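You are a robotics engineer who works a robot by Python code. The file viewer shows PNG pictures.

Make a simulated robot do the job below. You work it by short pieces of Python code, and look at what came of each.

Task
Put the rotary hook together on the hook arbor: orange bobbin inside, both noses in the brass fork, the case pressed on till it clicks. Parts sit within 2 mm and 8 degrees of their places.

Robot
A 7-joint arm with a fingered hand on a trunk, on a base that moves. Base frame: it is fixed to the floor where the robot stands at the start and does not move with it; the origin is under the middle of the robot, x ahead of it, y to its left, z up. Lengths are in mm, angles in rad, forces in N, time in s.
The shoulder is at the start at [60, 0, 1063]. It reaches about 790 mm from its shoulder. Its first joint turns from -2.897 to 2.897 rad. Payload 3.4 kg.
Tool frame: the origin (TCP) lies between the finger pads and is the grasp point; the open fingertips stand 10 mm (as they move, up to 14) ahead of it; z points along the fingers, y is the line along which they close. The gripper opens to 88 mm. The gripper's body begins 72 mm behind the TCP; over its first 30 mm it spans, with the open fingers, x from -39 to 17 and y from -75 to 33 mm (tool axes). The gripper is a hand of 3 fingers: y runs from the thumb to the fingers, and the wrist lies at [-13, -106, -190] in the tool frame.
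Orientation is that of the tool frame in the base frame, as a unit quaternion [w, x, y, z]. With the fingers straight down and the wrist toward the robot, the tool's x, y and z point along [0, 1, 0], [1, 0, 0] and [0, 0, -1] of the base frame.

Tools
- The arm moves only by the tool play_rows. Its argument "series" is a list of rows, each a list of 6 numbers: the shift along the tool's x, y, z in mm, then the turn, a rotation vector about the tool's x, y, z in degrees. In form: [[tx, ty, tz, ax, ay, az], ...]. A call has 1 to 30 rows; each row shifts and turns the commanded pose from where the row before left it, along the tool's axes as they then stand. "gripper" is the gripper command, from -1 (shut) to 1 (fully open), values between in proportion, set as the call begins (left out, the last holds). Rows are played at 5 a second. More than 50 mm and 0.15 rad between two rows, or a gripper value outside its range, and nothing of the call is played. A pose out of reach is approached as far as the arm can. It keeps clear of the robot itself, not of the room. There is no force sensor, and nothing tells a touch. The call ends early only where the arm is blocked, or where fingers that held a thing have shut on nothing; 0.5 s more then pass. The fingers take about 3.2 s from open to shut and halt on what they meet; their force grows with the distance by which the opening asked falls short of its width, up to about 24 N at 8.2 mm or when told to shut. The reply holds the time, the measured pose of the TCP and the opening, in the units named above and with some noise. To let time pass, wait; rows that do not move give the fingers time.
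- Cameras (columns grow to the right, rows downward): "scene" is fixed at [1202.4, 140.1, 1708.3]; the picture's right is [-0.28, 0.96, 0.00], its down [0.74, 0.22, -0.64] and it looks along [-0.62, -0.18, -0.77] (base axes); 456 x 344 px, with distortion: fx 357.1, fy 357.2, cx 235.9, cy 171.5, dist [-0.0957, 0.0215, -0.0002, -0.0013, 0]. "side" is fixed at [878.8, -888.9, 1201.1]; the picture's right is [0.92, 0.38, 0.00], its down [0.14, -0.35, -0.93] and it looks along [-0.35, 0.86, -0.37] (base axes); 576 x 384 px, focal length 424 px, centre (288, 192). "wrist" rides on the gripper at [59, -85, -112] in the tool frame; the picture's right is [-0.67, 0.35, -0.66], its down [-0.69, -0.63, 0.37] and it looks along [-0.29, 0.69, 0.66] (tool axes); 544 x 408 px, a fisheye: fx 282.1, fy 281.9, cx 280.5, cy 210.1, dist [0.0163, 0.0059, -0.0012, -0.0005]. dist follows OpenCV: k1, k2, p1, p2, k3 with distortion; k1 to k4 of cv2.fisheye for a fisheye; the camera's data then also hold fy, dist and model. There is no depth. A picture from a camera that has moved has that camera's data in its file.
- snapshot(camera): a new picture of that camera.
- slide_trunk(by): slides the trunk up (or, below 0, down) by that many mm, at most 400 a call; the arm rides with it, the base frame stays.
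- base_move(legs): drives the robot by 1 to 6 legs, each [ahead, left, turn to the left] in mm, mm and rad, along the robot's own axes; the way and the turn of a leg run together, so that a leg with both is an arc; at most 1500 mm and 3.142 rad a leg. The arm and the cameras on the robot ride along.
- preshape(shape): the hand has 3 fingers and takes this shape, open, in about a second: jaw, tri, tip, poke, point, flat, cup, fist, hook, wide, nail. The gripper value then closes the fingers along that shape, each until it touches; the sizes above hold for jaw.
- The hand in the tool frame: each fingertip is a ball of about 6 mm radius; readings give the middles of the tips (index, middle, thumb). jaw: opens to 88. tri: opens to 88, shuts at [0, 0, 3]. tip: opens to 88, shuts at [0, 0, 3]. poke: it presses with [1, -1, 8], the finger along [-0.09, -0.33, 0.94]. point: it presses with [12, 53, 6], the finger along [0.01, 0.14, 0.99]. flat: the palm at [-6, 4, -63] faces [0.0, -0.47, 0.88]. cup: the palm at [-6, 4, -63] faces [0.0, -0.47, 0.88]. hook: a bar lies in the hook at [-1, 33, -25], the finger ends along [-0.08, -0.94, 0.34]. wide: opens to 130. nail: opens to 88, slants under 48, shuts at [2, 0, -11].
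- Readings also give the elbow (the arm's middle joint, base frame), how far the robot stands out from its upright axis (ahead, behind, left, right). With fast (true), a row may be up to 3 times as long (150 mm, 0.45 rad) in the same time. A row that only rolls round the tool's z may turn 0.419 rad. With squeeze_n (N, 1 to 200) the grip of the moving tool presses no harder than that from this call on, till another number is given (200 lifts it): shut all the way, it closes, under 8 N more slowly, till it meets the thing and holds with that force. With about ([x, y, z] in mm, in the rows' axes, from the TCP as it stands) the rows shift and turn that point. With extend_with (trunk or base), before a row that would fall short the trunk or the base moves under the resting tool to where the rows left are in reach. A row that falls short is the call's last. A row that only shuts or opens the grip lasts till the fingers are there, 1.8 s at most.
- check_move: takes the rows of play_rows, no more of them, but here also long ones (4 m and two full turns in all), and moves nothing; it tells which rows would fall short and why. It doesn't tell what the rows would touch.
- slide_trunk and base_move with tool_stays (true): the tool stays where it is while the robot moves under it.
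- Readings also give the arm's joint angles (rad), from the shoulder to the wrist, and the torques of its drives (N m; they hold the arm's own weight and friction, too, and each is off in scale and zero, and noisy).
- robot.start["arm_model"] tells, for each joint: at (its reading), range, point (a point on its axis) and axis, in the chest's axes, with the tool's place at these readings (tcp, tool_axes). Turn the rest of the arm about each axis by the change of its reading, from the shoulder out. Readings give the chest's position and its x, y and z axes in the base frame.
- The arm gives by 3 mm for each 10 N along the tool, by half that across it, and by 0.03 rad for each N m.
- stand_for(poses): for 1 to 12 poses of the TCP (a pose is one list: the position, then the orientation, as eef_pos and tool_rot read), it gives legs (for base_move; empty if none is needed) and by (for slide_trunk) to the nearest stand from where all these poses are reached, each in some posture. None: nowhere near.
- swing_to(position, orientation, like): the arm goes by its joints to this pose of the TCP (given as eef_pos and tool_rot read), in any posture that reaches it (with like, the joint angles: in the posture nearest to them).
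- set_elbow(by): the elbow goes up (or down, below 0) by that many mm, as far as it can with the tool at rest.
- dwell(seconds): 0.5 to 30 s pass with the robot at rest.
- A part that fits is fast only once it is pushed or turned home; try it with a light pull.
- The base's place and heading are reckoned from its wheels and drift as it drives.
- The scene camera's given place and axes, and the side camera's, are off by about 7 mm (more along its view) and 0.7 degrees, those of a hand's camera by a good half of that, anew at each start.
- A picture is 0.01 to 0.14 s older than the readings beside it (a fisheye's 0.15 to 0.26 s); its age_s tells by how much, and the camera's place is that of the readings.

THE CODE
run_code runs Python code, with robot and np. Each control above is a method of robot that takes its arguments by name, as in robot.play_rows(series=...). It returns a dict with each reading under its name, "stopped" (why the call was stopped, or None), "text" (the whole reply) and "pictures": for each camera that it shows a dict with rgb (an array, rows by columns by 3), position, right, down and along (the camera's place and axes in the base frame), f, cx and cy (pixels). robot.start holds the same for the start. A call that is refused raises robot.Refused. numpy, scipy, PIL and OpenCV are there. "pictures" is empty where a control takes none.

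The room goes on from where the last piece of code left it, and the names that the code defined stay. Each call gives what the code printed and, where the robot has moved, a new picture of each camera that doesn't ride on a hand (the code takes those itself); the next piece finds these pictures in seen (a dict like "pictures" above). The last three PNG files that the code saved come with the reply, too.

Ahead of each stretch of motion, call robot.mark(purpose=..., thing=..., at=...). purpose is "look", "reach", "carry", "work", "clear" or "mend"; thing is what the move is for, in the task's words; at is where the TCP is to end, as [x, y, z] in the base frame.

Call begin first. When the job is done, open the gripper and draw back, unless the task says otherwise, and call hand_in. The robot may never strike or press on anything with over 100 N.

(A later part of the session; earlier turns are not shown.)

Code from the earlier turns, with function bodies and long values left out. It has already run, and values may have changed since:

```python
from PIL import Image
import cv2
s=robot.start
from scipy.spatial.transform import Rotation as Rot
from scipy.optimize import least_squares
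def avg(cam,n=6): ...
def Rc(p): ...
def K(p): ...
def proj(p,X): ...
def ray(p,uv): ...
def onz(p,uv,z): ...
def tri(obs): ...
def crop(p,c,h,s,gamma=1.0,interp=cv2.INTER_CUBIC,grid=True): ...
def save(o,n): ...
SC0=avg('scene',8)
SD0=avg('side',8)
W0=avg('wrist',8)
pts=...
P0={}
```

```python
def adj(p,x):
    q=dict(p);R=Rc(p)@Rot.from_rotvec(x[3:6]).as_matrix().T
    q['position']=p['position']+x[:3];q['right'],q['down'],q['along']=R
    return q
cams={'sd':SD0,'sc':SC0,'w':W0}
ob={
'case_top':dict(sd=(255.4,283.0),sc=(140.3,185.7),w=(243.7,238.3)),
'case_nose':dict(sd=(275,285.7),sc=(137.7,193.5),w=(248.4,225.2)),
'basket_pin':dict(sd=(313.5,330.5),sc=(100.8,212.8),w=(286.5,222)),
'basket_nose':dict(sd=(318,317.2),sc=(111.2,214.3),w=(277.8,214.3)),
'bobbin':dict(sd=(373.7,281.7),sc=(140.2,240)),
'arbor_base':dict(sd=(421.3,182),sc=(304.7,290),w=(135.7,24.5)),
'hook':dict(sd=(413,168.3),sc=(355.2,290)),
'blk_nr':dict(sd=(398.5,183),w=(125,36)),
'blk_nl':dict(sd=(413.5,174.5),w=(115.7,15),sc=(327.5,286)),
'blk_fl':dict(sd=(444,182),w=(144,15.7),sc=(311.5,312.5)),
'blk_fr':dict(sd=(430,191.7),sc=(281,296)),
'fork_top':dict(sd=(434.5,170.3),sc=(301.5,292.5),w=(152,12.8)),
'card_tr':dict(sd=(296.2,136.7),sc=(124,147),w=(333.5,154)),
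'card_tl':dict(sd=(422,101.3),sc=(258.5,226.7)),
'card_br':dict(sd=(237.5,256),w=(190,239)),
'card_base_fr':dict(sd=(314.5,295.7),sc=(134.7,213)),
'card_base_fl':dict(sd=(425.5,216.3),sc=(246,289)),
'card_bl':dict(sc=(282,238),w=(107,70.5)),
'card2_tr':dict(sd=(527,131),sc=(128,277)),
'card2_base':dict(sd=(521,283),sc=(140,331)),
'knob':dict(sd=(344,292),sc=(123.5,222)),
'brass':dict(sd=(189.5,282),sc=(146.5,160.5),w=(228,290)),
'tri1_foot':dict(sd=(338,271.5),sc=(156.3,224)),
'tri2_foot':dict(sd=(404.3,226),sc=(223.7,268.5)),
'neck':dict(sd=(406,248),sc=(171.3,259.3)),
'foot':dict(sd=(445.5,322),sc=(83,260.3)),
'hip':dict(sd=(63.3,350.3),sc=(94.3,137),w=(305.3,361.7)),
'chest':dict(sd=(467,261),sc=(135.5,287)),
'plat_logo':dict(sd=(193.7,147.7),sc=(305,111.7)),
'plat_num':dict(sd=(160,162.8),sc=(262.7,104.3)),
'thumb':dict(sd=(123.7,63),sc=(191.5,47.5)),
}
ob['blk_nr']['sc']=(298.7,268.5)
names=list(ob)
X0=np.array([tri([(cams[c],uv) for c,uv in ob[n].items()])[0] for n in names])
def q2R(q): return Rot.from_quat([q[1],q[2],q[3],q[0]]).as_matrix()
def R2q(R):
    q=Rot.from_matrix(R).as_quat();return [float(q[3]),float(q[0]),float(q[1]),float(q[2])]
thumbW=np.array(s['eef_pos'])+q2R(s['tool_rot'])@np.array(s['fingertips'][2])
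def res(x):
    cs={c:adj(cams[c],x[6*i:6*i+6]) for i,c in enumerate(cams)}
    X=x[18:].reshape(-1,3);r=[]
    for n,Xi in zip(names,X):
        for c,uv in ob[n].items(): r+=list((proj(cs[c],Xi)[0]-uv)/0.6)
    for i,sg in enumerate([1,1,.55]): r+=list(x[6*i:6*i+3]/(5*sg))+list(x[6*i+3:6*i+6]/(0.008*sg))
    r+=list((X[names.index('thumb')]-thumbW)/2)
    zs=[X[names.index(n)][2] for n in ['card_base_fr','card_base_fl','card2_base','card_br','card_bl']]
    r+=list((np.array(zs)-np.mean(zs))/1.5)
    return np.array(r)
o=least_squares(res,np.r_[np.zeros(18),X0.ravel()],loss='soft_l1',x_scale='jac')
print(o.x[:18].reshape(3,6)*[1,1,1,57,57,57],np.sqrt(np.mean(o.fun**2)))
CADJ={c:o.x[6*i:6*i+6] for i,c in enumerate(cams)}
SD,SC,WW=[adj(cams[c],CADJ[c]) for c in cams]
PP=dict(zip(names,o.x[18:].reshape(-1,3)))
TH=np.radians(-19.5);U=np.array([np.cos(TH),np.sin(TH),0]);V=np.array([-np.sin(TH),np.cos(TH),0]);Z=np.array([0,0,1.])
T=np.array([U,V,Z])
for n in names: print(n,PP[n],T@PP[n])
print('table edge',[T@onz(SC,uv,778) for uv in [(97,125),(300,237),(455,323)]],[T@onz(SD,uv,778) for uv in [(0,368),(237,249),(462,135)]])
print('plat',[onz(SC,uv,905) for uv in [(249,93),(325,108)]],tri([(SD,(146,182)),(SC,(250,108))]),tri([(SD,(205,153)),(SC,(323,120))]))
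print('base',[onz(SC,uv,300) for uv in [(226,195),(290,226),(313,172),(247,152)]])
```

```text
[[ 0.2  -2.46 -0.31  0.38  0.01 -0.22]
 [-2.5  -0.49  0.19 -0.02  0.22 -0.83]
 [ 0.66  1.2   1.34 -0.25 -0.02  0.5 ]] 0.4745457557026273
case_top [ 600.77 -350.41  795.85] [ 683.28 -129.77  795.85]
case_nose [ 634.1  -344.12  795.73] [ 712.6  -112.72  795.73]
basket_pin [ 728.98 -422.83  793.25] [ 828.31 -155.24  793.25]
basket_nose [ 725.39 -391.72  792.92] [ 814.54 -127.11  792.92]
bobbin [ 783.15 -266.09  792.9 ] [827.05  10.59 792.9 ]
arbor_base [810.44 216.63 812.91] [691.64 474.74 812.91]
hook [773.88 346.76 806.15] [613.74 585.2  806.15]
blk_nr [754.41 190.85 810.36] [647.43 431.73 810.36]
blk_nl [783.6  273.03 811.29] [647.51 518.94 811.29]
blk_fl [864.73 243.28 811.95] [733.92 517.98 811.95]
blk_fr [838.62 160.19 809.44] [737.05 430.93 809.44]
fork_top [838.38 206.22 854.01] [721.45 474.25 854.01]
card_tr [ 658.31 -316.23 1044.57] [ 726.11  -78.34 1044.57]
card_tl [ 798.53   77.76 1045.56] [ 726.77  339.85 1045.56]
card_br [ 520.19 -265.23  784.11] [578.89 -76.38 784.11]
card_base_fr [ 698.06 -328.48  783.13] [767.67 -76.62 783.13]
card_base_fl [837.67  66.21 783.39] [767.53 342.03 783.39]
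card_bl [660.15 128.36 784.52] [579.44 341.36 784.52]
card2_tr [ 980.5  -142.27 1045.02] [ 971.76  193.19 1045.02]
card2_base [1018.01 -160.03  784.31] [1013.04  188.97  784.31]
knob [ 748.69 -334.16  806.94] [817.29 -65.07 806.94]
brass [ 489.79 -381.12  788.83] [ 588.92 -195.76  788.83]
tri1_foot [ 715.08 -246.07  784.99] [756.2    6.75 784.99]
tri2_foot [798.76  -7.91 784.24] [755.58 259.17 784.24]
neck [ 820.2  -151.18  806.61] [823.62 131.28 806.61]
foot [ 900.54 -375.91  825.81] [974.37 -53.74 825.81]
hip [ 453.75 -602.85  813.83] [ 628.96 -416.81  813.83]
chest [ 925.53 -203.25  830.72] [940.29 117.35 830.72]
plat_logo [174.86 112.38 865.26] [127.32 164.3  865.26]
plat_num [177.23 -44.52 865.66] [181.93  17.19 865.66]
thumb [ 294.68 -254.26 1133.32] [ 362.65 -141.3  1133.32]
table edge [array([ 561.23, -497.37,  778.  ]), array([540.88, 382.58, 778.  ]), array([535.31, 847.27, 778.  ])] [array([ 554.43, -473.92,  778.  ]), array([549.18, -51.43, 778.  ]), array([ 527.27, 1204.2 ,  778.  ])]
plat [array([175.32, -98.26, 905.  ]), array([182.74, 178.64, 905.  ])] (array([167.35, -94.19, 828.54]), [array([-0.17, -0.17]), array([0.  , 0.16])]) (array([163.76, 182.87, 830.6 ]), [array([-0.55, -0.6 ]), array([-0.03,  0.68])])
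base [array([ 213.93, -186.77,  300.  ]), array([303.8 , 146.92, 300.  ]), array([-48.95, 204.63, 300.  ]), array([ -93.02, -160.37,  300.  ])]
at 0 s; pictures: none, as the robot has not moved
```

```python
AM=robot.start['arm_model']
q0=np.array(AM['at']);QR=np.array(AM['range']);AP=np.array(AM['point']);AA=np.array(AM['axis']);AA/=np.linalg.norm(AA,axis=1)[:,None]
def rod(a,t):
    Kx=np.array([[0,-a[2],a[1]],[a[2],0,-a[0]],[-a[1],a[0],0]]);return np.eye(3)+np.sin(t)*Kx+(1-np.cos(t))*Kx@Kx
RT0=np.array(AM['tool_axes']).T;TC0=np.array(AM['tcp'])
def fk(q,chest):
    R=chest[1].copy();t=chest[0].copy();P=[];A=[]
    for i in range(7):
        P.append(R@AP[i]+t);A.append(R@AA[i])
        Ri=rod(AA[i],q[i]-q0[i]);t=t+R@(AP[i]-Ri@AP[i]);R=R@Ri
    return R@TC0+t,R@RT0,np.array(P),np.array(A)
def ik(p,R,q,chest,it=60):
    q=np.array(q,float)
    for _ in range(it):
        pc,Rn,P,A=fk(q,chest)
        e=np.r_[(p-pc)/300,Rot.from_matrix(R@Rn.T).as_rotvec()]
        if np.linalg.norm(e)<1e-4: break
        J=np.vstack([np.cross(A,pc-P).T/300,A.T])
        dq=J.T@np.linalg.solve(J@J.T+1e-3*np.eye(6),e)
        dq*=min(1,0.4/np.abs(dq).max());q=np.clip(q+dq,QR[:,0],QR[:,1])
    return q,np.linalg.norm(e)
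def W(u,v,z): return T.T@np.array([u,v,z],float)
def Rtool(az,lean=0,pitch=0):
    a=np.radians(az);y=np.cos(a)*U+np.sin(a)*V;z=-Z
    return np.array([np.cross(y,z),y,z]).T@rod([0,1,0],-np.radians(lean))@rod([1,0,0],np.radians(pitch))
def chest_at(u,v,hd=0,z=1116): return (W(u,v,z),rod([0,0,1],TH+np.radians(hd)))
print('zero pose',fk(np.zeros(7),(np.zeros(3),np.eye(3))))
from scipy.spatial import cKDTree
def quad(a,b,c,d,st=5):
    a,b,c,d=map(lambda x:np.array(x,float),(a,b,c,d))
    n=int(max(np.linalg.norm(b-a),np.linalg.norm(c-d))/st)+2;m=int(max(np.linalg.norm(d-a),np.linalg.norm(c-b))/st)+2
    s_,t_=np.meshgrid(np.linspace(0,1,n),np.linspace(0,1,m));s_=s_.reshape(-1,1);t_=t_.reshape(-1,1)
    return (a*(1-s_)+b*s_)*(1-t_)+(d*(1-s_)+c*s_)*t_
card=np.vstack([quad((579,-77,784),(579,341,784),(726.5,341,1045),(726.5,-78,1045))]+[quad((585,v,784),(756,v,784),(697,v,990),(697,v,990)) for v in (7,259)])
OBS=np.vstack([card,card+[245,269,0]])@T
tree=cKDTree(OBS)
def seg(a,b,r0,r1,n=10): return [(a+(b-a)*t,r0+(r1-r0)*t) for t in np.linspace(0,1,n)]
A_=lambda *x:np.array(x,float)
HAND={'wrist':seg(A_(-13,-106,-190),A_(-13,-45,-110),46,36,6),'palm':seg(A_(-11,-40,-100),A_(-5,15,-70),30,22,4),
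 'cam':seg(A_(66,-95,-122),A_(66,-95,-122),26,26,1)+seg(A_(15,-65,-125),A_(60,-90,-120),10,10,4),
 'fing':seg(A_(-2,25,-65),A_(-2,50,-25),16,14,4)+seg(A_(0,-35,-60),A_(0,-48,-10),14,9,4)}
def hand_clear(p,R):
    return {k:round(min(tree.query(p+R@c)[0]-r for c,r in v)) for k,v in HAND.items()}
def arm_clear(q,chest):
    p,R,P,A=fk(q,chest)
    d=hand_clear(p,R)
    d['fore']=round(min(tree.query(c)[0]-r for c,r in seg(P[4],P[5],45,45,12)+seg(P[3],P[4],52,45,5)))
    d['upper']=round(min(tree.query(c)[0]-r for c,r in seg(P[1],P[3],55,52,10)))
    return d
keys={'hook':(W(614,585,800),[0,-30,-60,30]),'arbor':(W(691.6,474.7,840),[-90,-70,-30,0,30,65,80]),
'basket':(W(828,-155,793),[26,46]),'bobbin':(W(827,10.6,792),[90,120,150,180,210,240]),'case':(W(683,-130,794),[95,110,120])}
for k,(p,azs) in keys.items():
    for az in azs: print(k,az,hand_clear(p,Rtool(az)))
print(hand_clear(keys['arbor'][0],Rtool(70,10)),hand_clear(keys['arbor'][0]+[0,0,40],Rtool(70,0)))
print(robot.check_move(series=[[0,50,0,0,0,0]]))
```

```text
zero pose (array([ 90.76,  12.26, 786.69]), array([[-0. , -0.8,  0.6],
       [ 1. , -0. , -0. ],
       [ 0. ,  0.6,  0.8]]), array([[  60.6 ,   -0.2 , -153.2 ],
       [  60.68,   -0.21,    0.3 ],
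       [  60.77,   -0.22,   78.45],
       [  95.06,   -0.31,  260.65],
       [  60.86,   -0.3 ,  360.15],
       [  60.98,   -0.43,  571.35],
       [  61.01,   -0.41,  641.33]]), array([[-0.,  0., -1.],
       [-0.,  1.,  0.],
       [ 0., -0.,  1.],
       [-0.,  1.,  0.],
       [ 0., -0.,  1.],
       [-0.,  1.,  0.],
       [ 0., -0.,  1.]]))
hook 0 {'wrist': 206, 'palm': 191, 'cam': 266, 'fing': 151}
hook -30 {'wrist': 229, 'palm': 195, 'cam': 278, 'fing': 159}
hook -60 {'wrist': 238, 'palm': 202, 'cam': 233, 'fing': 177}
hook 30 {'wrist': 179, 'palm': 191, 'cam': 234, 'fing': 157}
arbor -90 {'wrist': 143, 'palm': 101, 'cam': 119, 'fing': 87}
arbor -70 {'wrist': 136, 'palm': 101, 'cam': 151, 'fing': 98}
arbor -30 {'wrist': 111, 'palm': 107, 'cam': 172, 'fing': 104}
arbor 0 {'wrist': 87, 'palm': 93, 'cam': 146, 'fing': 98}
arbor 30 {'wrist': 59, 'palm': 74, 'cam': 113, 'fing': 103}
arbor 65 {'wrist': 14, 'palm': 64, 'cam': 75, 'fing': 92}
arbor 80 {'wrist': -7, 'palm': 66, 'cam': 54, 'fing': 91}
basket 26 {'wrist': 95, 'palm': 142, 'cam': 54, 'fing': 167}
basket 46 {'wrist': 128, 'palm': 155, 'cam': 87, 'fing': 157}
bobbin 90 {'wrist': 85, 'palm': 74, 'cam': 69, 'fing': 77}
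bobbin 120 {'wrist': 100, 'palm': 67, 'cam': 120, 'fing': 59}
bobbin 150 {'wrist': 109, 'palm': 59, 'cam': 147, 'fing': 34}
bobbin 180 {'wrist': 109, 'palm': 54, 'cam': 158, 'fing': 16}
bobbin 210 {'wrist': 72, 'palm': 53, 'cam': 152, 'fing': 26}
bobbin 240 {'wrist': 55, 'palm': 57, 'cam': 109, 'fing': 51}
case 95 {'wrist': 71, 'palm': 44, 'cam': 110, 'fing': 44}
case 110 {'wrist': 70, 'palm': 41, 'cam': 113, 'fing': 40}
case 120 {'wrist': 69, 'palm': 39, 'cam': 113, 'fing': 37}
{'wrist': 33, 'palm': 68, 'cam': 83, 'fing': 92} {'wrist': 22, 'palm': 62, 'cam': 79, 'fing': 85}
{'stopped': None, 'text': 'every row is in reach\nfingertips at the last pose, as now bent (base frame): [[444.0, -250.0, 1132.0], [445.0, -264.0, 1131.0], [345.0, -255.0, 1134.0]]', 'every row is in reach': '', 'fingertips at the last pose, as now bent (base frame)': [[444.0, -250.0, 1132.0], [445.0, -264.0, 1131.0], [345.0, -255.0, 1134.0]], 'pictures': {}}
at 0 s; pictures: scene, side
```

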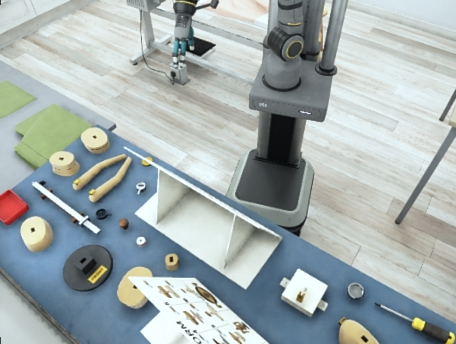

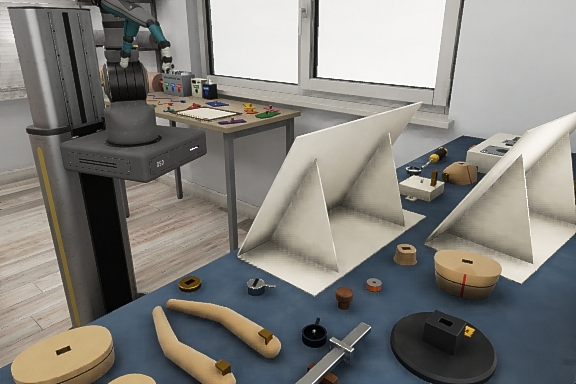

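```python
def swivel(q,chest):
    p,R,P,A=fk(q,chest);S,E,Wr=P[1],P[3],P[5]
    n=(Wr-S)/np.linalg.norm(Wr-S);up=Z-n*(Z@n);up/=np.linalg.norm(up);lf=np.cross(up,n)
    return np.degrees(np.arctan2((E-S)@lf,(E-S)@up))
def ik_sw(p,R,chest,sw=0,flip=False):
    # analytic-ish seed then refine with swivel
    S=chest[0]+chest[1]@AP[1];Wr=p+R@[-13,-106,-190];d=chest[1].T@(Wr-S);D=np.linalg.norm(d)
    if D>573: return None
    a,b=262.6,312.6
    n=d/D;up=Z-n*(Z@n);up/=np.linalg.norm(up);lf=np.cross(up,n)
    x=(a*a-b*b+D*D)/(2*D);h=np.sqrt(max(a*a-x*x,0));E=S+chest[1]@(n*x+h*(up*np.cos(np.radians(sw))+lf*np.sin(np.radians(sw))))
    q4=np.pi-np.arccos((a*a+b*b-D*D)/(2*a*b))+0.24
    q=np.array([-np.arctan2(d[1],d[0]),np.arccos(n[2])-np.arctan2(h,x)-0.13,0,q4,0,0.5,0])
    def f(x):
        P=fk(np.r_[x,0,0,0],chest)[2];return np.r_[P[5]-Wr,P[3]-E]
    q[:4]=least_squares(f,q[:4]).x
    _,R0,P,A=fk(np.r_[q[:4],0,0,0],chest)
    F=np.array([np.cross(A[5],A[4]),A[5],A[4]]).T
    e=Rot.from_matrix(F.T@R@R0.T@F).as_euler('ZYZ')
    if flip: e=np.array([e[0]+np.pi,-e[1],e[2]+np.pi])
    q[4:]=(e+np.pi)%(2*np.pi)-np.pi
    return q
tests=[('hook',0),('arbor',0),('arbor',-80),('arbor',65),('basket',26),('bobbin',100),('bobbin',130),('bobbin',160),('case',100)]
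for st in [(400,150),(430,50),(430,-50)]:
    ch=chest_at(*st);print('stand',st)
    for k,az in tests:
        q=ik_sw(keys[k][0],Rtool(az),ch)
        print('  ',k,az,q,None if q is None else arm_clear(q,ch))
for st in [(350,-250),(420,-300)]:
    ch=chest_at(*st);print('stand',st)
    for k,az in tests[4:]:
        q=ik_sw(keys[k][0],Rtool(az),ch)
        print('  ',k,az,q,None if q is None else arm_clear(q,ch))
print(swivel(q0,(A_(0,0,1062),np.eye(3))))
```

```text
stand (400, 150)
   hook 0 [-1.46  0.96 -0.    1.63 -1.03  0.77  2.3 ] {'wrist': 205, 'palm': 191, 'cam': 266, 'fing': 151, 'fore': 231, 'upper': 212}
   arbor 0 [-1.19  0.65 -0.    2.1  -1.39  0.6   2.46] {'wrist': 87, 'palm': 93, 'cam': 146, 'fing': 98, 'fore': 122, 'upper': 212}
   arbor -80 [-1.13  0.97 -0.    1.42 -0.36  1.32  2.73] {'wrist': 140, 'palm': 101, 'cam': 135, 'fing': 91, 'fore': 158, 'upper': 196}
   arbor 65 [-0.85  0.58 -0.    2.25  2.63  0.36 -2.89] {'wrist': 14, 'palm': 64, 'cam': 75, 'fing': 92, 'fore': 16, 'upper': 212}
   basket 26 [ 0.92  1.07  0.    1.44  1.    0.78 -2.16] {'wrist': 96, 'palm': 142, 'cam': 54, 'fing': 167, 'fore': 46, 'upper': 152}
   bobbin 100 [ 0.55  1.09  0.    1.39  0.51  1.18 -2.62] {'wrist': 91, 'palm': 72, 'cam': 85, 'fing': 74, 'fore': 30, 'upper': 118}
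   bobbin 130 [ 0.45  1.18 -0.    1.2   0.26  1.37 -2.85] {'wrist': 104, 'palm': 65, 'cam': 134, 'fing': 51, 'fore': 50, 'upper': 92}
   bobbin 160 [ 0.33  1.2  -0.    1.16  0.01  1.43 -3.13] {'wrist': 110, 'palm': 57, 'cam': 152, 'fing': 26, 'fore': 61, 'upper': 84}
   case 100 [ 0.98  1.07  0.    1.43  0.26  1.26 -2.89] {'wrist': 71, 'palm': 43, 'cam': 111, 'fing': 43, 'fore': 68, 'upper': 160}
stand (430, 50)
   hook 0 [-1.54  1.28 -0.    0.97 -0.78  1.03  2.  ] {'wrist': 205, 'palm': 191, 'cam': 266, 'fing': 151, 'fore': 195, 'upper': 185}
   arbor 0 [-1.35  0.84 -0.    1.69 -1.04  0.75  2.18] {'wrist': 87, 'palm': 93, 'cam': 146, 'fing': 98, 'fore': 122, 'upper': 185}
   arbor -80 [-1.26  1.35 -0.    0.7  -0.29  1.68  2.71] {'wrist': 140, 'palm': 101, 'cam': 135, 'fing': 91, 'fore': 112, 'upper': 131}
   arbor 65 [-1.09  0.7  -0.    1.97  3.    0.18 -3.04] {'wrist': 14, 'palm': 64, 'cam': 75, 'fing': 91, 'fore': 16, 'upper': 185}
   basket 26 [ 0.82  0.85  0.    1.92  1.37  0.63 -2.53] {'wrist': 96, 'palm': 142, 'cam': 54, 'fing': 167, 'fore': 69, 'upper': 162}
   bobbin 100 [ 0.37  0.92 -0.    1.77  0.69  0.95 -2.66] {'wrist': 91, 'palm': 72, 'cam': 85, 'fing': 74, 'fore': 49, 'upper': 131}
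   bobbin 130 [ 0.26  1.   -0.    1.59  0.39  1.14 -2.81] {'wrist': 104, 'palm': 65, 'cam': 134, 'fing': 51, 'fore': 77, 'upper': 115}
   bobbin 160 [ 0.14  1.04 -0.    1.51  0.13  1.24 -3.02] {'wrist': 110, 'palm': 57, 'cam': 152, 'fing': 26, 'fore': 89, 'upper': 107}
   case 100 [ 0.9   0.85  0.    1.93  0.35  0.98 -2.94] {'wrist': 71, 'palm': 43, 'cam': 111, 'fing': 43, 'fore': 90, 'upper': 168}
stand (430, -50)
   hook 0 None None
   arbor 0 [-1.39  1.16 -0.    1.06 -0.8   0.97  1.88] {'wrist': 87, 'palm': 93, 'cam': 146, 'fing': 98, 'fore': 114, 'upper': 185}
   arbor -80 None None
   arbor 65 [-1.19  0.93 -0.    1.51 -0.56  0.07  0.61] {'wrist': 14, 'palm': 64, 'cam': 75, 'fing': 92, 'fore': 16, 'upper': 183}
   basket 26 [ 0.58  0.76  0.    2.19  1.85  0.57 -2.84] {'wrist': 96, 'palm': 142, 'cam': 54, 'fing': 167, 'fore': 83, 'upper': 163}
   bobbin 100 [ 0.11  0.87 -0.    1.88  0.9   0.83 -2.63] {'wrist': 91, 'palm': 72, 'cam': 85, 'fing': 74, 'fore': 54, 'upper': 134}
   bobbin 130 [ 0.03  0.96 -0.    1.67  0.55  1.04 -2.71] {'wrist': 104, 'palm': 65, 'cam': 134, 'fing': 51, 'fore': 81, 'upper': 119}
   bobbin 160 [-0.08  1.03 -0.    1.52  0.27  1.2  -2.89] {'wrist': 110, 'palm': 57, 'cam': 152, 'fing': 26, 'fore': 90, 'upper': 107}
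   case 100 [ 0.68  0.74  0.    2.23  0.59  0.78 -2.98] {'wrist': 71, 'palm': 43, 'cam': 111, 'fing': 43, 'fore': 103, 'upper': 169}
stand (350, -250)
   basket 26 [-0.11  0.8  -0.    2.06  2.59  0.39 -2.9 ] {'wrist': 96, 'palm': 142, 'cam': 54, 'fing': 167, 'fore': 92, 'upper': 237}
   bobbin 100 [-0.34  1.12 -0.    1.32  0.94  0.83 -2.11] {'wrist': 91, 'palm': 72, 'cam': 85, 'fing': 74, 'fore': 32, 'upper': 143}
   bobbin 130 [-0.36  1.34 -0.    0.89  0.65  1.24 -2.22] {'wrist': 104, 'palm': 64, 'cam': 134, 'fing': 51, 'fore': 28, 'upper': 93}
   bobbin 160 None None
   case 100 [-0.06  0.76 -0.    2.16  1.2   0.7  -2.81] {'wrist': 71, 'palm': 43, 'cam': 111, 'fing': 43, 'fore': 110, 'upper': 248}
stand (420, -300)
   basket 26 [-0.33  0.73 -0.    2.28  2.99  0.52 -3.11] {'wrist': 96, 'palm': 142, 'cam': 54, 'fing': 167, 'fore': 93, 'upper': 231}
   bobbin 100 [-0.51  1.   -0.    1.58  1.15  0.67 -2.21] {'wrist': 91, 'palm': 72, 'cam': 85, 'fing': 74, 'fore': 51, 'upper': 163}
   bobbin 130 [-0.51  1.16 -0.    1.24  0.76  1.03 -2.26] {'wrist': 104, 'palm': 64, 'cam': 134, 'fing': 51, 'fore': 63, 'upper': 125}
   bobbin 160 [-0.57  1.36 -0.    0.83  0.51  1.4  -2.43] {'wrist': 110, 'palm': 57, 'cam': 152, 'fing': 26, 'fore': 42, 'upper': 73}
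   case 100 [-0.28  0.7  -0.    2.39  1.62  0.64 -3.06] {'wrist': 71, 'palm': 43, 'cam': 111, 'fing': 43, 'fore': 110, 'upper': 239}
-1.2410061945953372
at 0 s; pictures: none, as the robot has not moved
```

```python
robot.mark(purpose='reach',thing='rotary hook body',at=[float(x) for x in W(614,585,800)])
r=robot.slide_trunk(by=50);print(r['text'])
disp=W(398,125,0)[:2]-np.array(r['robot x, y, heading'][:2]);th=TH-r['robot x, y, heading'][2]
d=(rod([0,0,1],-th/2)[:2,:2]@disp)/np.sinc(th/2/np.pi)
r=robot.base_move(legs=[[float(d[0]),float(d[1]),float(th)]]);print(r['text'])
print(T@np.r_[r['robot x, y, heading'][:2],0])
for i in range(4):
    p=robot.snapshot(camera='wrist')['pictures']['wrist'];print(p['position'],p['along']*1000,p['right']*1000)
save(crop(p,(272,204),(272,204),2,.8,grid=False),'w')
```

```text
t: 1.1
eef_pos: [343.6, -255.1, 1184.3]
tool_rot: [0.0, 0.707, 0.707, -0.001]
opening: 87.8
shape: jaw
fingertips: [[4.9, 48.5, 2.0], [-8.8, 49.4, 3.1], [-0.1, -50.0, 1.6]]
joint angles: [0.791, -0.098, -0.178, 1.782, 0.564, 1.124, -1.134]
joint torques: [0.35, -4.01, -0.09, -4.64, 0.3, -0.14, 0.0]
elbow: [62.8, -9.5, 1372.8]
trunk travel left (down, up): [-586.0, 4.0]
robot x, y, heading: [-1.4, 0.3, 0.001]
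stands out: [408.0, 245.0, 239.0, 315.0]
chest position: [-0.6, 0.0, 1113.0]
chest axes: [[1.0, 0.0, 0.0007], [0.0, 1.0, -0.0002], [-0.0007, 0.0002, 1.0]]
t: 3.8
eef_pos: [664.5, -365.6, 1185.8]
tool_rot: [0.0, 0.815, 0.579, 0.0]
opening: 87.8
shape: jaw
fingertips: [[4.9, 48.5, 2.0], [-8.8, 49.4, 3.1], [-0.1, -50.0, 1.6]]
joint angles: [0.791, -0.098, -0.178, 1.778, 0.564, 1.127, -1.133]
joint torques: [0.08, -4.24, -0.09, -4.31, 0.38, -0.25, -0.06]
elbow: [477.8, -42.9, 1374.0]
trunk travel left (down, up): [-586.0, 4.0]
robot x, y, heading: [424.8, -14.2, -0.333]
stands out: [407.0, 260.0, 265.0, 315.0]
chest position: [422.2, -10.6, 1112.1]
chest axes: [[0.9438, -0.3306, 0.0012], [0.3306, 0.9438, -0.0001], [-0.0011, 0.0005, 1.0]]
[405.17 128.42   0.  ]
[ 604.7 -281.7 1298.1] [ 561.6 -498.1 -660.7] [ 108.4 -747.2  655.6]
[ 604.7 -281.7 1298.1] [ 561.6 -498.1 -660.7] [ 108.4 -747.2  655.6]
[ 604.7 -281.7 1298.1] [ 561.6 -498.1 -660.7] [ 108.4 -747.2  655.6]
[ 604.7 -281.7 1298.1] [ 561.6 -498.1 -660.7] [ 108.4 -747.2  655.6]
at 4 s; pictures: scene, side, w.png
```

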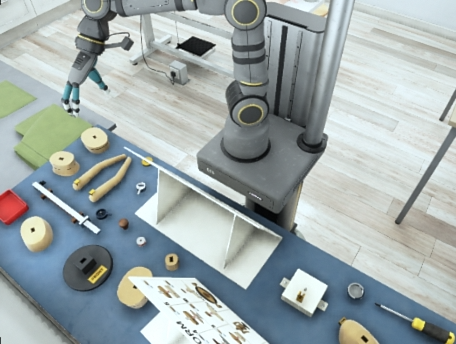

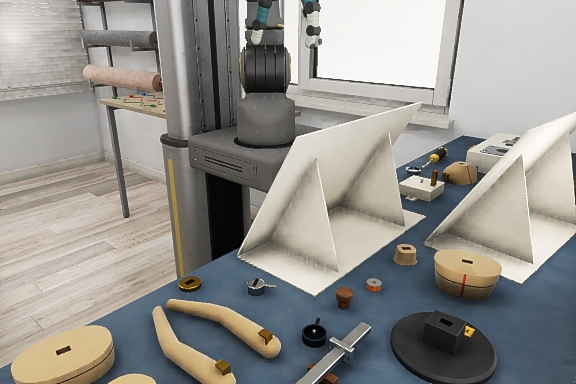

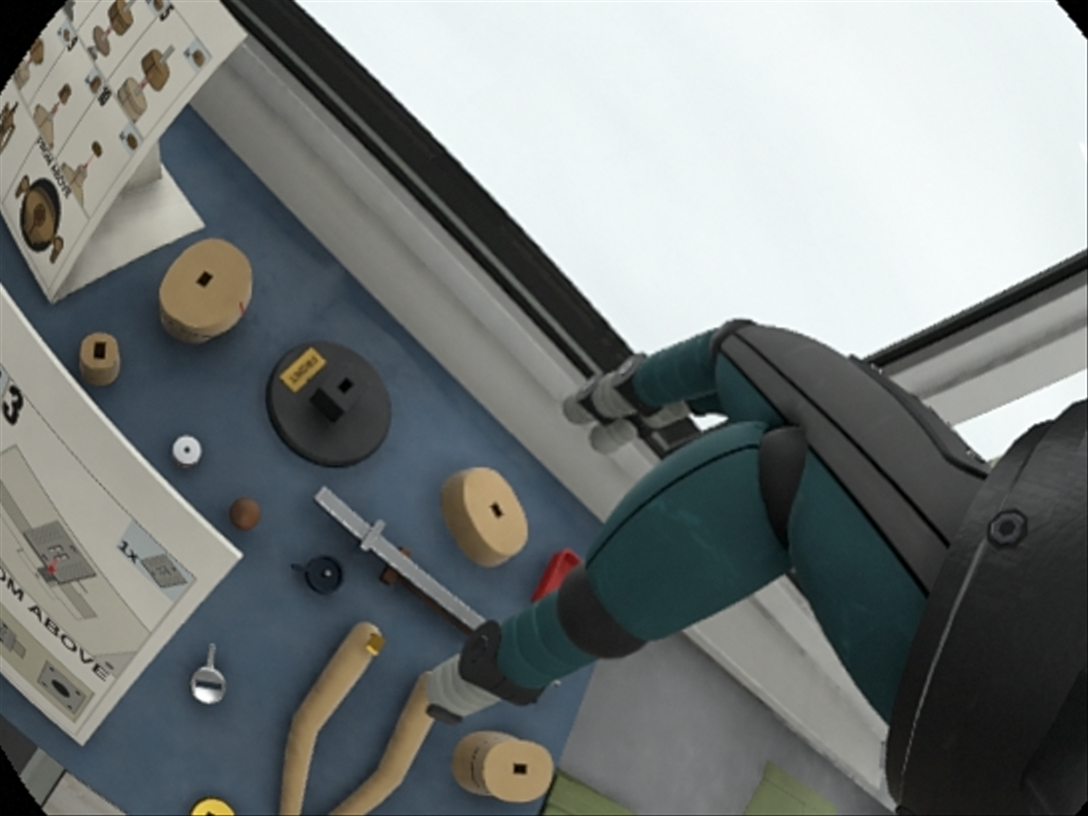

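```python
W1=avg('wrist',8);W1['r']=r
SC1=adj(avg('scene',4),CADJ['sc'])
for rr,p in [(s,W0),(r,W1)]:
    R=q2R(rr['tool_rot']);print(R.T@(p['position']-rr['eef_pos']),(Rc(p)@R*1000).ravel())
print({k:v for k,v in r.items() if k not in('text','pictures')})
for n in ['case_top','basket_pin','bobbin','knob','neck','foot','chest','card_tr','card_br']: print(n,proj(adj(W1,CADJ['w']),PP[n]))
save(np.vstack([np.hstack([crop(W1,c,20,12,.7) for c in [(104,338),(160,287),(93,225)]]),np.hstack([crop(W1,c,20,12,.7) for c in [(50,177),(173,192),(120,270)]])]),'a')
save(crop(SC1,(150,60),(110,60),6,.8),'b')
```

```text
[  56.34  -85.56 -111.26] [-671.04  345.59 -655.95 -684.11 -629.68  368.1  -285.82  695.75  658.96]
[  59.54  -84.08 -112.3 ] [-669.93  348.37 -655.62 -685.35 -629.75  365.68 -285.48  694.3   660.64]
{'stopped': None, 't': 3.8, 'eef_pos': [664.5, -365.6, 1185.8], 'tool_rot': [0.0, 0.815, 0.579, 0.0], 'opening': 87.8, 'shape': 'jaw', 'fingertips': [[4.9, 48.5, 2.0], [-8.8, 49.4, 3.1], [-0.1, -50.0, 1.6]], 'joint angles': [0.791, -0.098, -0.178, 1.778, 0.564, 1.127, -1.133], 'joint torques': [0.08, -4.24, -0.09, -4.31, 0.38, -0.25, -0.06], 'elbow': [477.8, -42.9, 1374.0], 'trunk travel left (down, up)': [-586.0, 4.0], 'robot x, y, heading': [424.8, -14.2, -0.333], 'stands out': [407.0, 260.0, 265.0, 315.0], 'chest position': [422.2, -10.6, 1112.1], 'chest axes': [[0.9438, -0.3306, 0.0012], [0.3306, 0.9438, -0.0001], [-0.0011, 0.0005, 1.0]]}
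case_top [[106.24 345.78]]
basket_pin [[163.65 290.62]]
bobbin [[ 96.13 228.78]]
knob [[124.36 260.36]]
neck [[ 51.65 178.97]]
foot [[174.44 196.97]]
chest [[104.25 143.13]]
card_tr [[124.78 285.55]]
card_br [[ 44.58 373.7 ]]
at 4 s; pictures: a.png, b.png
```

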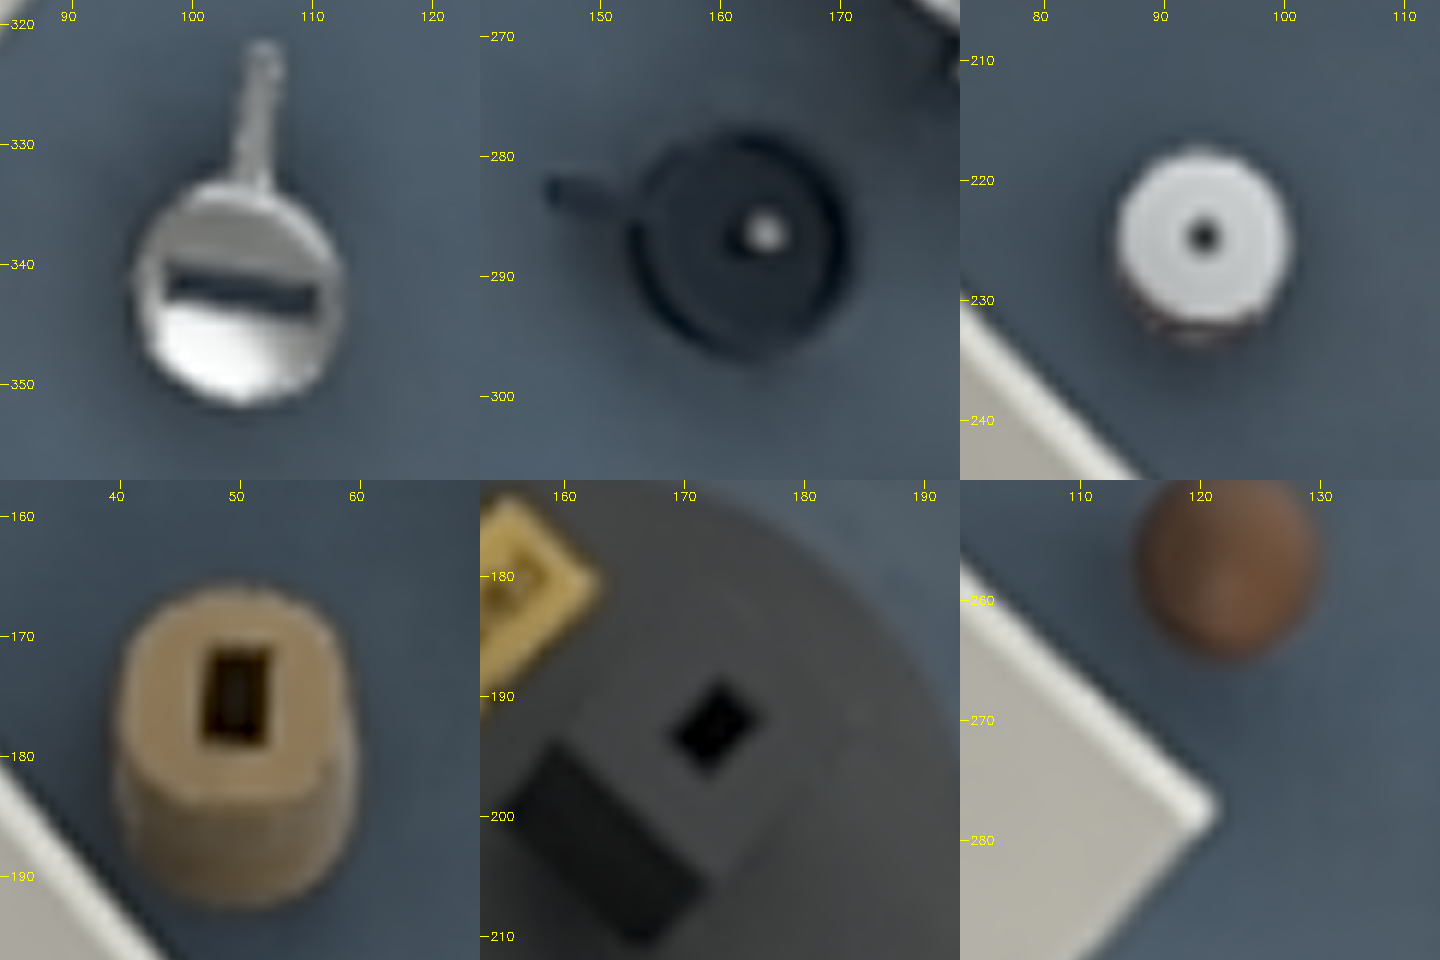

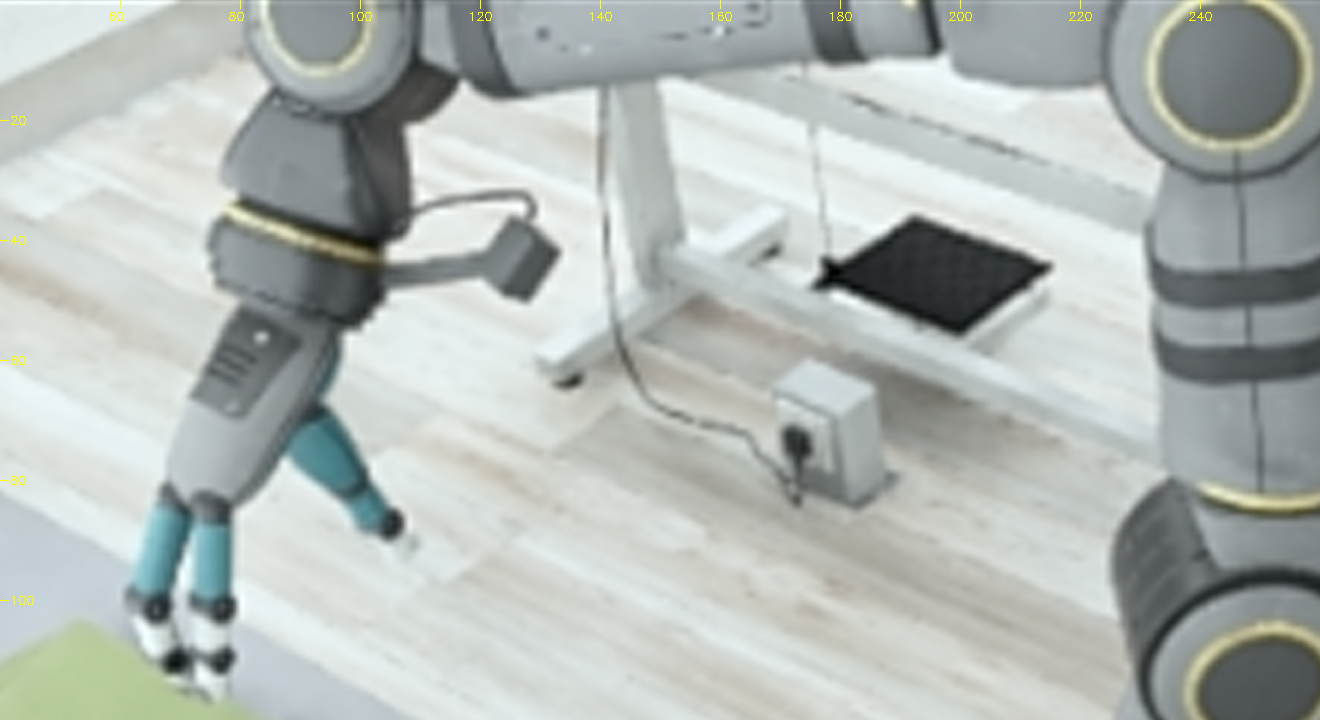

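```python
o1={'case_top':(104.1,342.3),'basket_pin':(163.5,286.4),'bobbin':(93.3,224.6),'knob':(122.5,256.5),'neck':(49.6,175),'foot':(172.6,192.6),'chest':(102.3,139.3),'card_tr':(121.3,277.5),'card_br':(41,371.5)}
def f(x):
    return np.concatenate([proj(adj(W1,CADJ['w']),PP[n]+x)[0]-uv for n,uv in o1.items()])
oo=least_squares(f,np.zeros(3));print('offset',oo.x,T@oo.x,oo.fun)
OFF=oo.x*[1,1,0];tree=cKDTree(OBS+OFF)
from scipy.interpolate import PchipInterpolator,CubicSpline
CAMP=A_(59,-85,-112)
CAMR=(Rc(W0)@q2R(s['tool_rot'])+Rc(W1)@q2R(W1['r']['tool_rot']))/2;u_,_,vt=np.linalg.svd(CAMR);CAMR=u_@vt
def tool_from_cam(p):
    R=Rc(p).T@CAMR;return p['position']-R@CAMP,R
CH=(A_(424,-12,1112.5),np.array(r['chest axes']).T)
def angs(R):
    o=least_squares(lambda x:Rot.from_matrix(Rtool(*x).T@R).as_rotvec(),[np.degrees(np.arctan2(R[:,1]@V,R[:,1]@U)),0,0]);return o.x
p_,R_=tool_from_cam(W1)
CMD=np.r_[T@p_,angs(R_)];print('CMD',CMD,T@fk(r['joint angles'],CH)[0])
def path(wps,step=45,rstep=7.5,ease=True,start=None):
    P=np.array([CMD if start is None else start]+[list(w)+[0]*(6-len(w)) for w in wps],float)
    cost=lambda D:np.maximum(np.linalg.norm(D[:,:3],axis=1)/step,np.linalg.norm(D[:,3:],axis=1)/rstep)+1e-9
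    t=np.r_[0,np.cumsum(cost(np.diff(P,axis=0)))]
    tt=np.linspace(0,t[-1],600);Q=PchipInterpolator(t,P)(tt)
    L=np.r_[0,np.cumsum(cost(np.diff(Q,axis=0)))]
    n=1
    while True:
        w=np.ones(n)
        if ease and n>=3: w[0]=.5;w[-1]=.35
        if ease and n>=5: w[-2]=.7
        if w.sum()>=L[-1]:break
        n+=1
    sL=np.cumsum(w)/w.sum()*L[-1]
    return np.array([np.interp(sL,L,Q[:,i]) for i in range(6)]).T
def rows_of(Q):
    rows=[];a=CMD
    for b in Q:
        Ra=Rtool(*a[3:]);rows.append([float(x) for x in np.r_[Ra.T@(W(*b[:3])-W(*a[:3])),np.degrees(Rot.from_matrix(Ra.T@Rtool(*b[3:])).as_rotvec())]]);a=b
    return rows
def sim(Q,every=1,sw=0):
    for i,b in enumerate(Q):
        if i%every and i!=len(Q)-1: continue
        q=ik_sw(W(*b[:3]),Rtool(*b[3:]),CH,sw)
        c=None if q is None else arm_clear(q,CH)
        print(i,np.round(b),q,None if c is None else min(c.items(),key=lambda x:x[1]))
LOG=[];PICS={}
def go(Q,name=None,n=6,**kw):
    global CMD,r
    r=robot.play_rows(series=rows_of(Q),**kw);CMD=np.array(Q[-1],float)
    if r['stopped']: print('STOPPED',r['text'])
    p=avg('wrist',n if name else 1);p['r']=r;p['cmd']=CMD.copy();p_,R_=tool_from_cam(p)
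    print('cmd',CMD,'cam',np.r_[T@p_,angs(R_)]-CMD,'eef',T@r['eef_pos']-CMD[:3],'open',r['opening'],r['fingertips'])
    print('  q',r['joint angles'],'sw',round(swivel(r['joint angles'],CH)),'tq',r['joint torques'],'chest',r['chest position'],'t',r['t'])
    LOG.append((CMD.copy(),r,p_,R_))
    if name: PICS[name]=p
    return p
def full(p,n='w',g=.8): save(crop(p,(272,204),(272,204),2,g,grid=False),n)
Q=path([(735,250,1150,10),(690,500,1080,5),(645,560,930,0)])
sim(Q);print(robot.check_move(series=rows_of(Q))['text'])
```

```text
offset [3.62 6.15 5.39] [1.36 7.01 5.39] [-0.4   0.33 -1.41  0.82  0.98 -0.07 -0.01 -0.16  0.32 -0.67  0.77  0.33
  0.73 -0.64 -0.46  0.6   0.26 -0.86]
CMD [ 749.22 -122.26 1186.01    0.32    0.03    0.08] [ 749.98 -123.76 1185.49]
0 [ 749. -100. 1186.    1.    0.    0.] [ 0.94 -0.16 -0.    1.84  0.58  1.13 -1.13] ('fing', 147)
1 [ 749.  -57. 1185.    3.    0.    0.] [ 0.86 -0.28 -0.    1.95  0.56  1.11 -1.08] ('fing', 143)
2 [ 748.  -13. 1182.    5.    0.    0.] [ 0.75 -0.39 -0.    2.06  0.53  1.08 -0.99] ('fing', 141)
3 [ 746.   31. 1178.    7.    0.    0.] [ 0.61 -0.5  -0.    2.15  0.48  1.04 -0.88] ('fing', 138)
4 [ 745.   74. 1174.    8.    0.    0.] [ 0.44 -0.59  0.    2.22  0.4   0.99 -0.71] ('fing', 133)
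5 [ 743.  117. 1169.    9.    0.    0.] [ 0.24 -0.65  0.    2.28  0.29  0.93 -0.49] ('fing', 129)
6 [ 741.  161. 1163.    9.    0.    0.] [ 0.   -0.69  0.    2.31  0.13  0.88 -0.21] ('fing', 124)
7 [ 738.  204. 1157.   10.    0.    0.] [-0.24 -0.67  0.    2.33 -0.06  0.85  0.1 ] ('fing', 119)
8 [ 735.  247. 1150.   10.    0.    0.] [-0.47 -0.62  0.    2.31 -0.24  0.84  0.4 ] ('fing', 113)
9 [ 732.  290. 1144.   10.    0.    0.] [-0.66 -0.53  0.    2.28 -0.39  0.85  0.67] ('fing', 108)
10 [ 726.  333. 1136.    9.    0.    0.] [-0.82 -0.42  0.    2.22 -0.5   0.87  0.9 ] ('fing', 104)
11 [ 720.  375. 1128.    9.    0.    0.] [-0.95 -0.29  0.    2.15 -0.59  0.9   1.09] ('fing', 101)
12 [ 712.  417. 1117.    8.    0.    0.] [-1.05 -0.16  0.01  2.06 -0.64  0.93  1.24] ('fing', 112)
13 [ 703.  458. 1104.    7.    0.    0.] [-1.1  -0.02  0.05  1.96 -0.68  0.96  1.37] ('fing', 129)
14 [ 692.  495. 1084.    5.    0.    0.] [-1.23  0.12 -0.01  1.86 -0.71  0.98  1.49] ('fing', 149)
15 [ 679.  522. 1052.    4.    0.    0.] [-1.28  0.25 -0.    1.81 -0.75  0.98  1.61] ('fing', 164)
16 [ 668.  540. 1014.    3.    0.    0.] [-1.32  0.36 -0.    1.78 -0.78  0.95  1.74] ('palm', 175)
17 [657. 552. 974.   1.   0.   0.] [-1.36  0.48 -0.    1.76 -0.82  0.92  1.86] ('palm', 183)
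18 [649. 558. 945.   0.   0.   0.] [-1.38  0.56 -0.    1.74 -0.85  0.9   1.94] ('palm', 187)
19 [645. 560. 930.  -0.   0.   0.] [-1.39  0.6  -0.    1.73 -0.86  0.89  1.98] ('fing', 184)
every row is in reach
fingertips at the last pose, as now bent (base frame): [[846.0, 299.0, 926.0], [842.0, 286.0, 925.0], [751.0, 328.0, 927.0]]
at 4 s; pictures: scene, side
```

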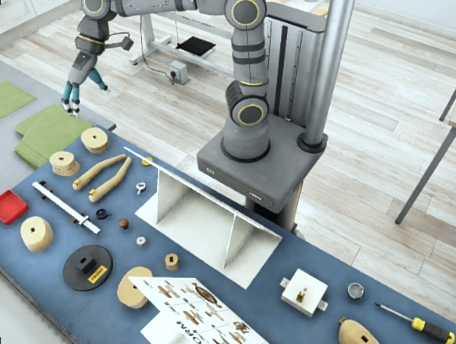

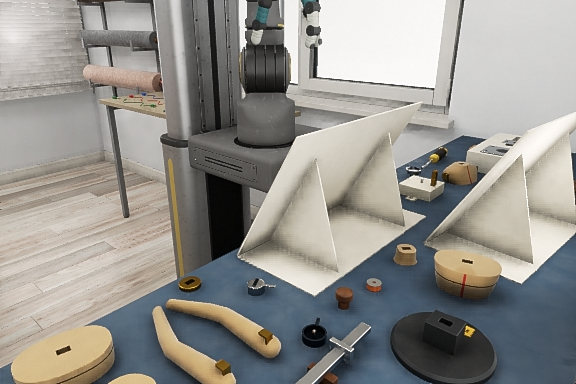

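```python
Q=path([(790,130,1160,5),(735,420,1100,5),(690,490,1000,2),(655,520,905,0)])
sim(Q,3)
robot.mark(purpose='reach',thing='rotary hook body',at=[float(x) for x in W(615,592,800)])
p=go(Q,'A1',gripper=0.6);full(p)
c1=proj(p,PP['arbor_base']+OFF)[0];c2=proj(p,PP['hook']+OFF)[0]
save(crop(p,c1,80,7,.8),'a');save(crop(p,c2,45,12,.7),'b')
```

```text
0 [ 756. -102. 1185.    1.    0.    0.] [ 0.93 -0.15 -0.    1.83  0.57  1.11 -1.11] ('fing', 146)
3 [ 783.   24. 1173.    4.    0.    0.] [ 0.54 -0.38  0.    2.07  0.44  0.94 -0.77] ('fing', 130)
6 [ 790.  152. 1157.    5.    0.    0.] [ 0.01 -0.49  0.    2.21  0.08  0.78 -0.13] ('fing', 114)
9 [ 773.  279. 1139.    5.    0.    0.] [-0.55 -0.4   0.    2.2  -0.39  0.79  0.66] ('fing', 95)
12 [ 742.  400. 1109.    5.    0.    0.] [-0.95 -0.13  0.01  2.06 -0.64  0.87  1.21] ('fing', 85)
15 [ 699.  480. 1022.    3.    0.    0.] [-1.2   0.19 -0.    2.   -0.82  0.85  1.68] ('palm', 114)
18 [660. 517. 919.   0.   0.   0.] [-1.33  0.51 -0.    1.93 -0.96  0.79  2.06] ('palm', 142)
19 [655. 520. 905.   0.   0.   0.] [-1.35  0.55 -0.    1.92 -0.98  0.79  2.11] ('palm', 144)
cmd [655. 520. 905.   0.   0.   0.] cam [ 6.12 -1.48 -0.27 -0.11  0.14 -0.06] eef [ 7.   -0.31 -1.8 ] open 69.5 [[4.4, 41.3, 3.1], [-8.5, 40.9, 3.1], [-0.1, -40.7, 3.2]]
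  q [-0.618, 0.757, 0.843, 1.92, -1.447, 1.161, 2.278] sw -31 tq [0.67, -7.33, 2.15, -2.71, -0.19, 0.27, -0.09] chest [425.2, -10.7, 1113.1] t 10.3
at 10 s; pictures: scene, side, w.png, a.png, b.png
```

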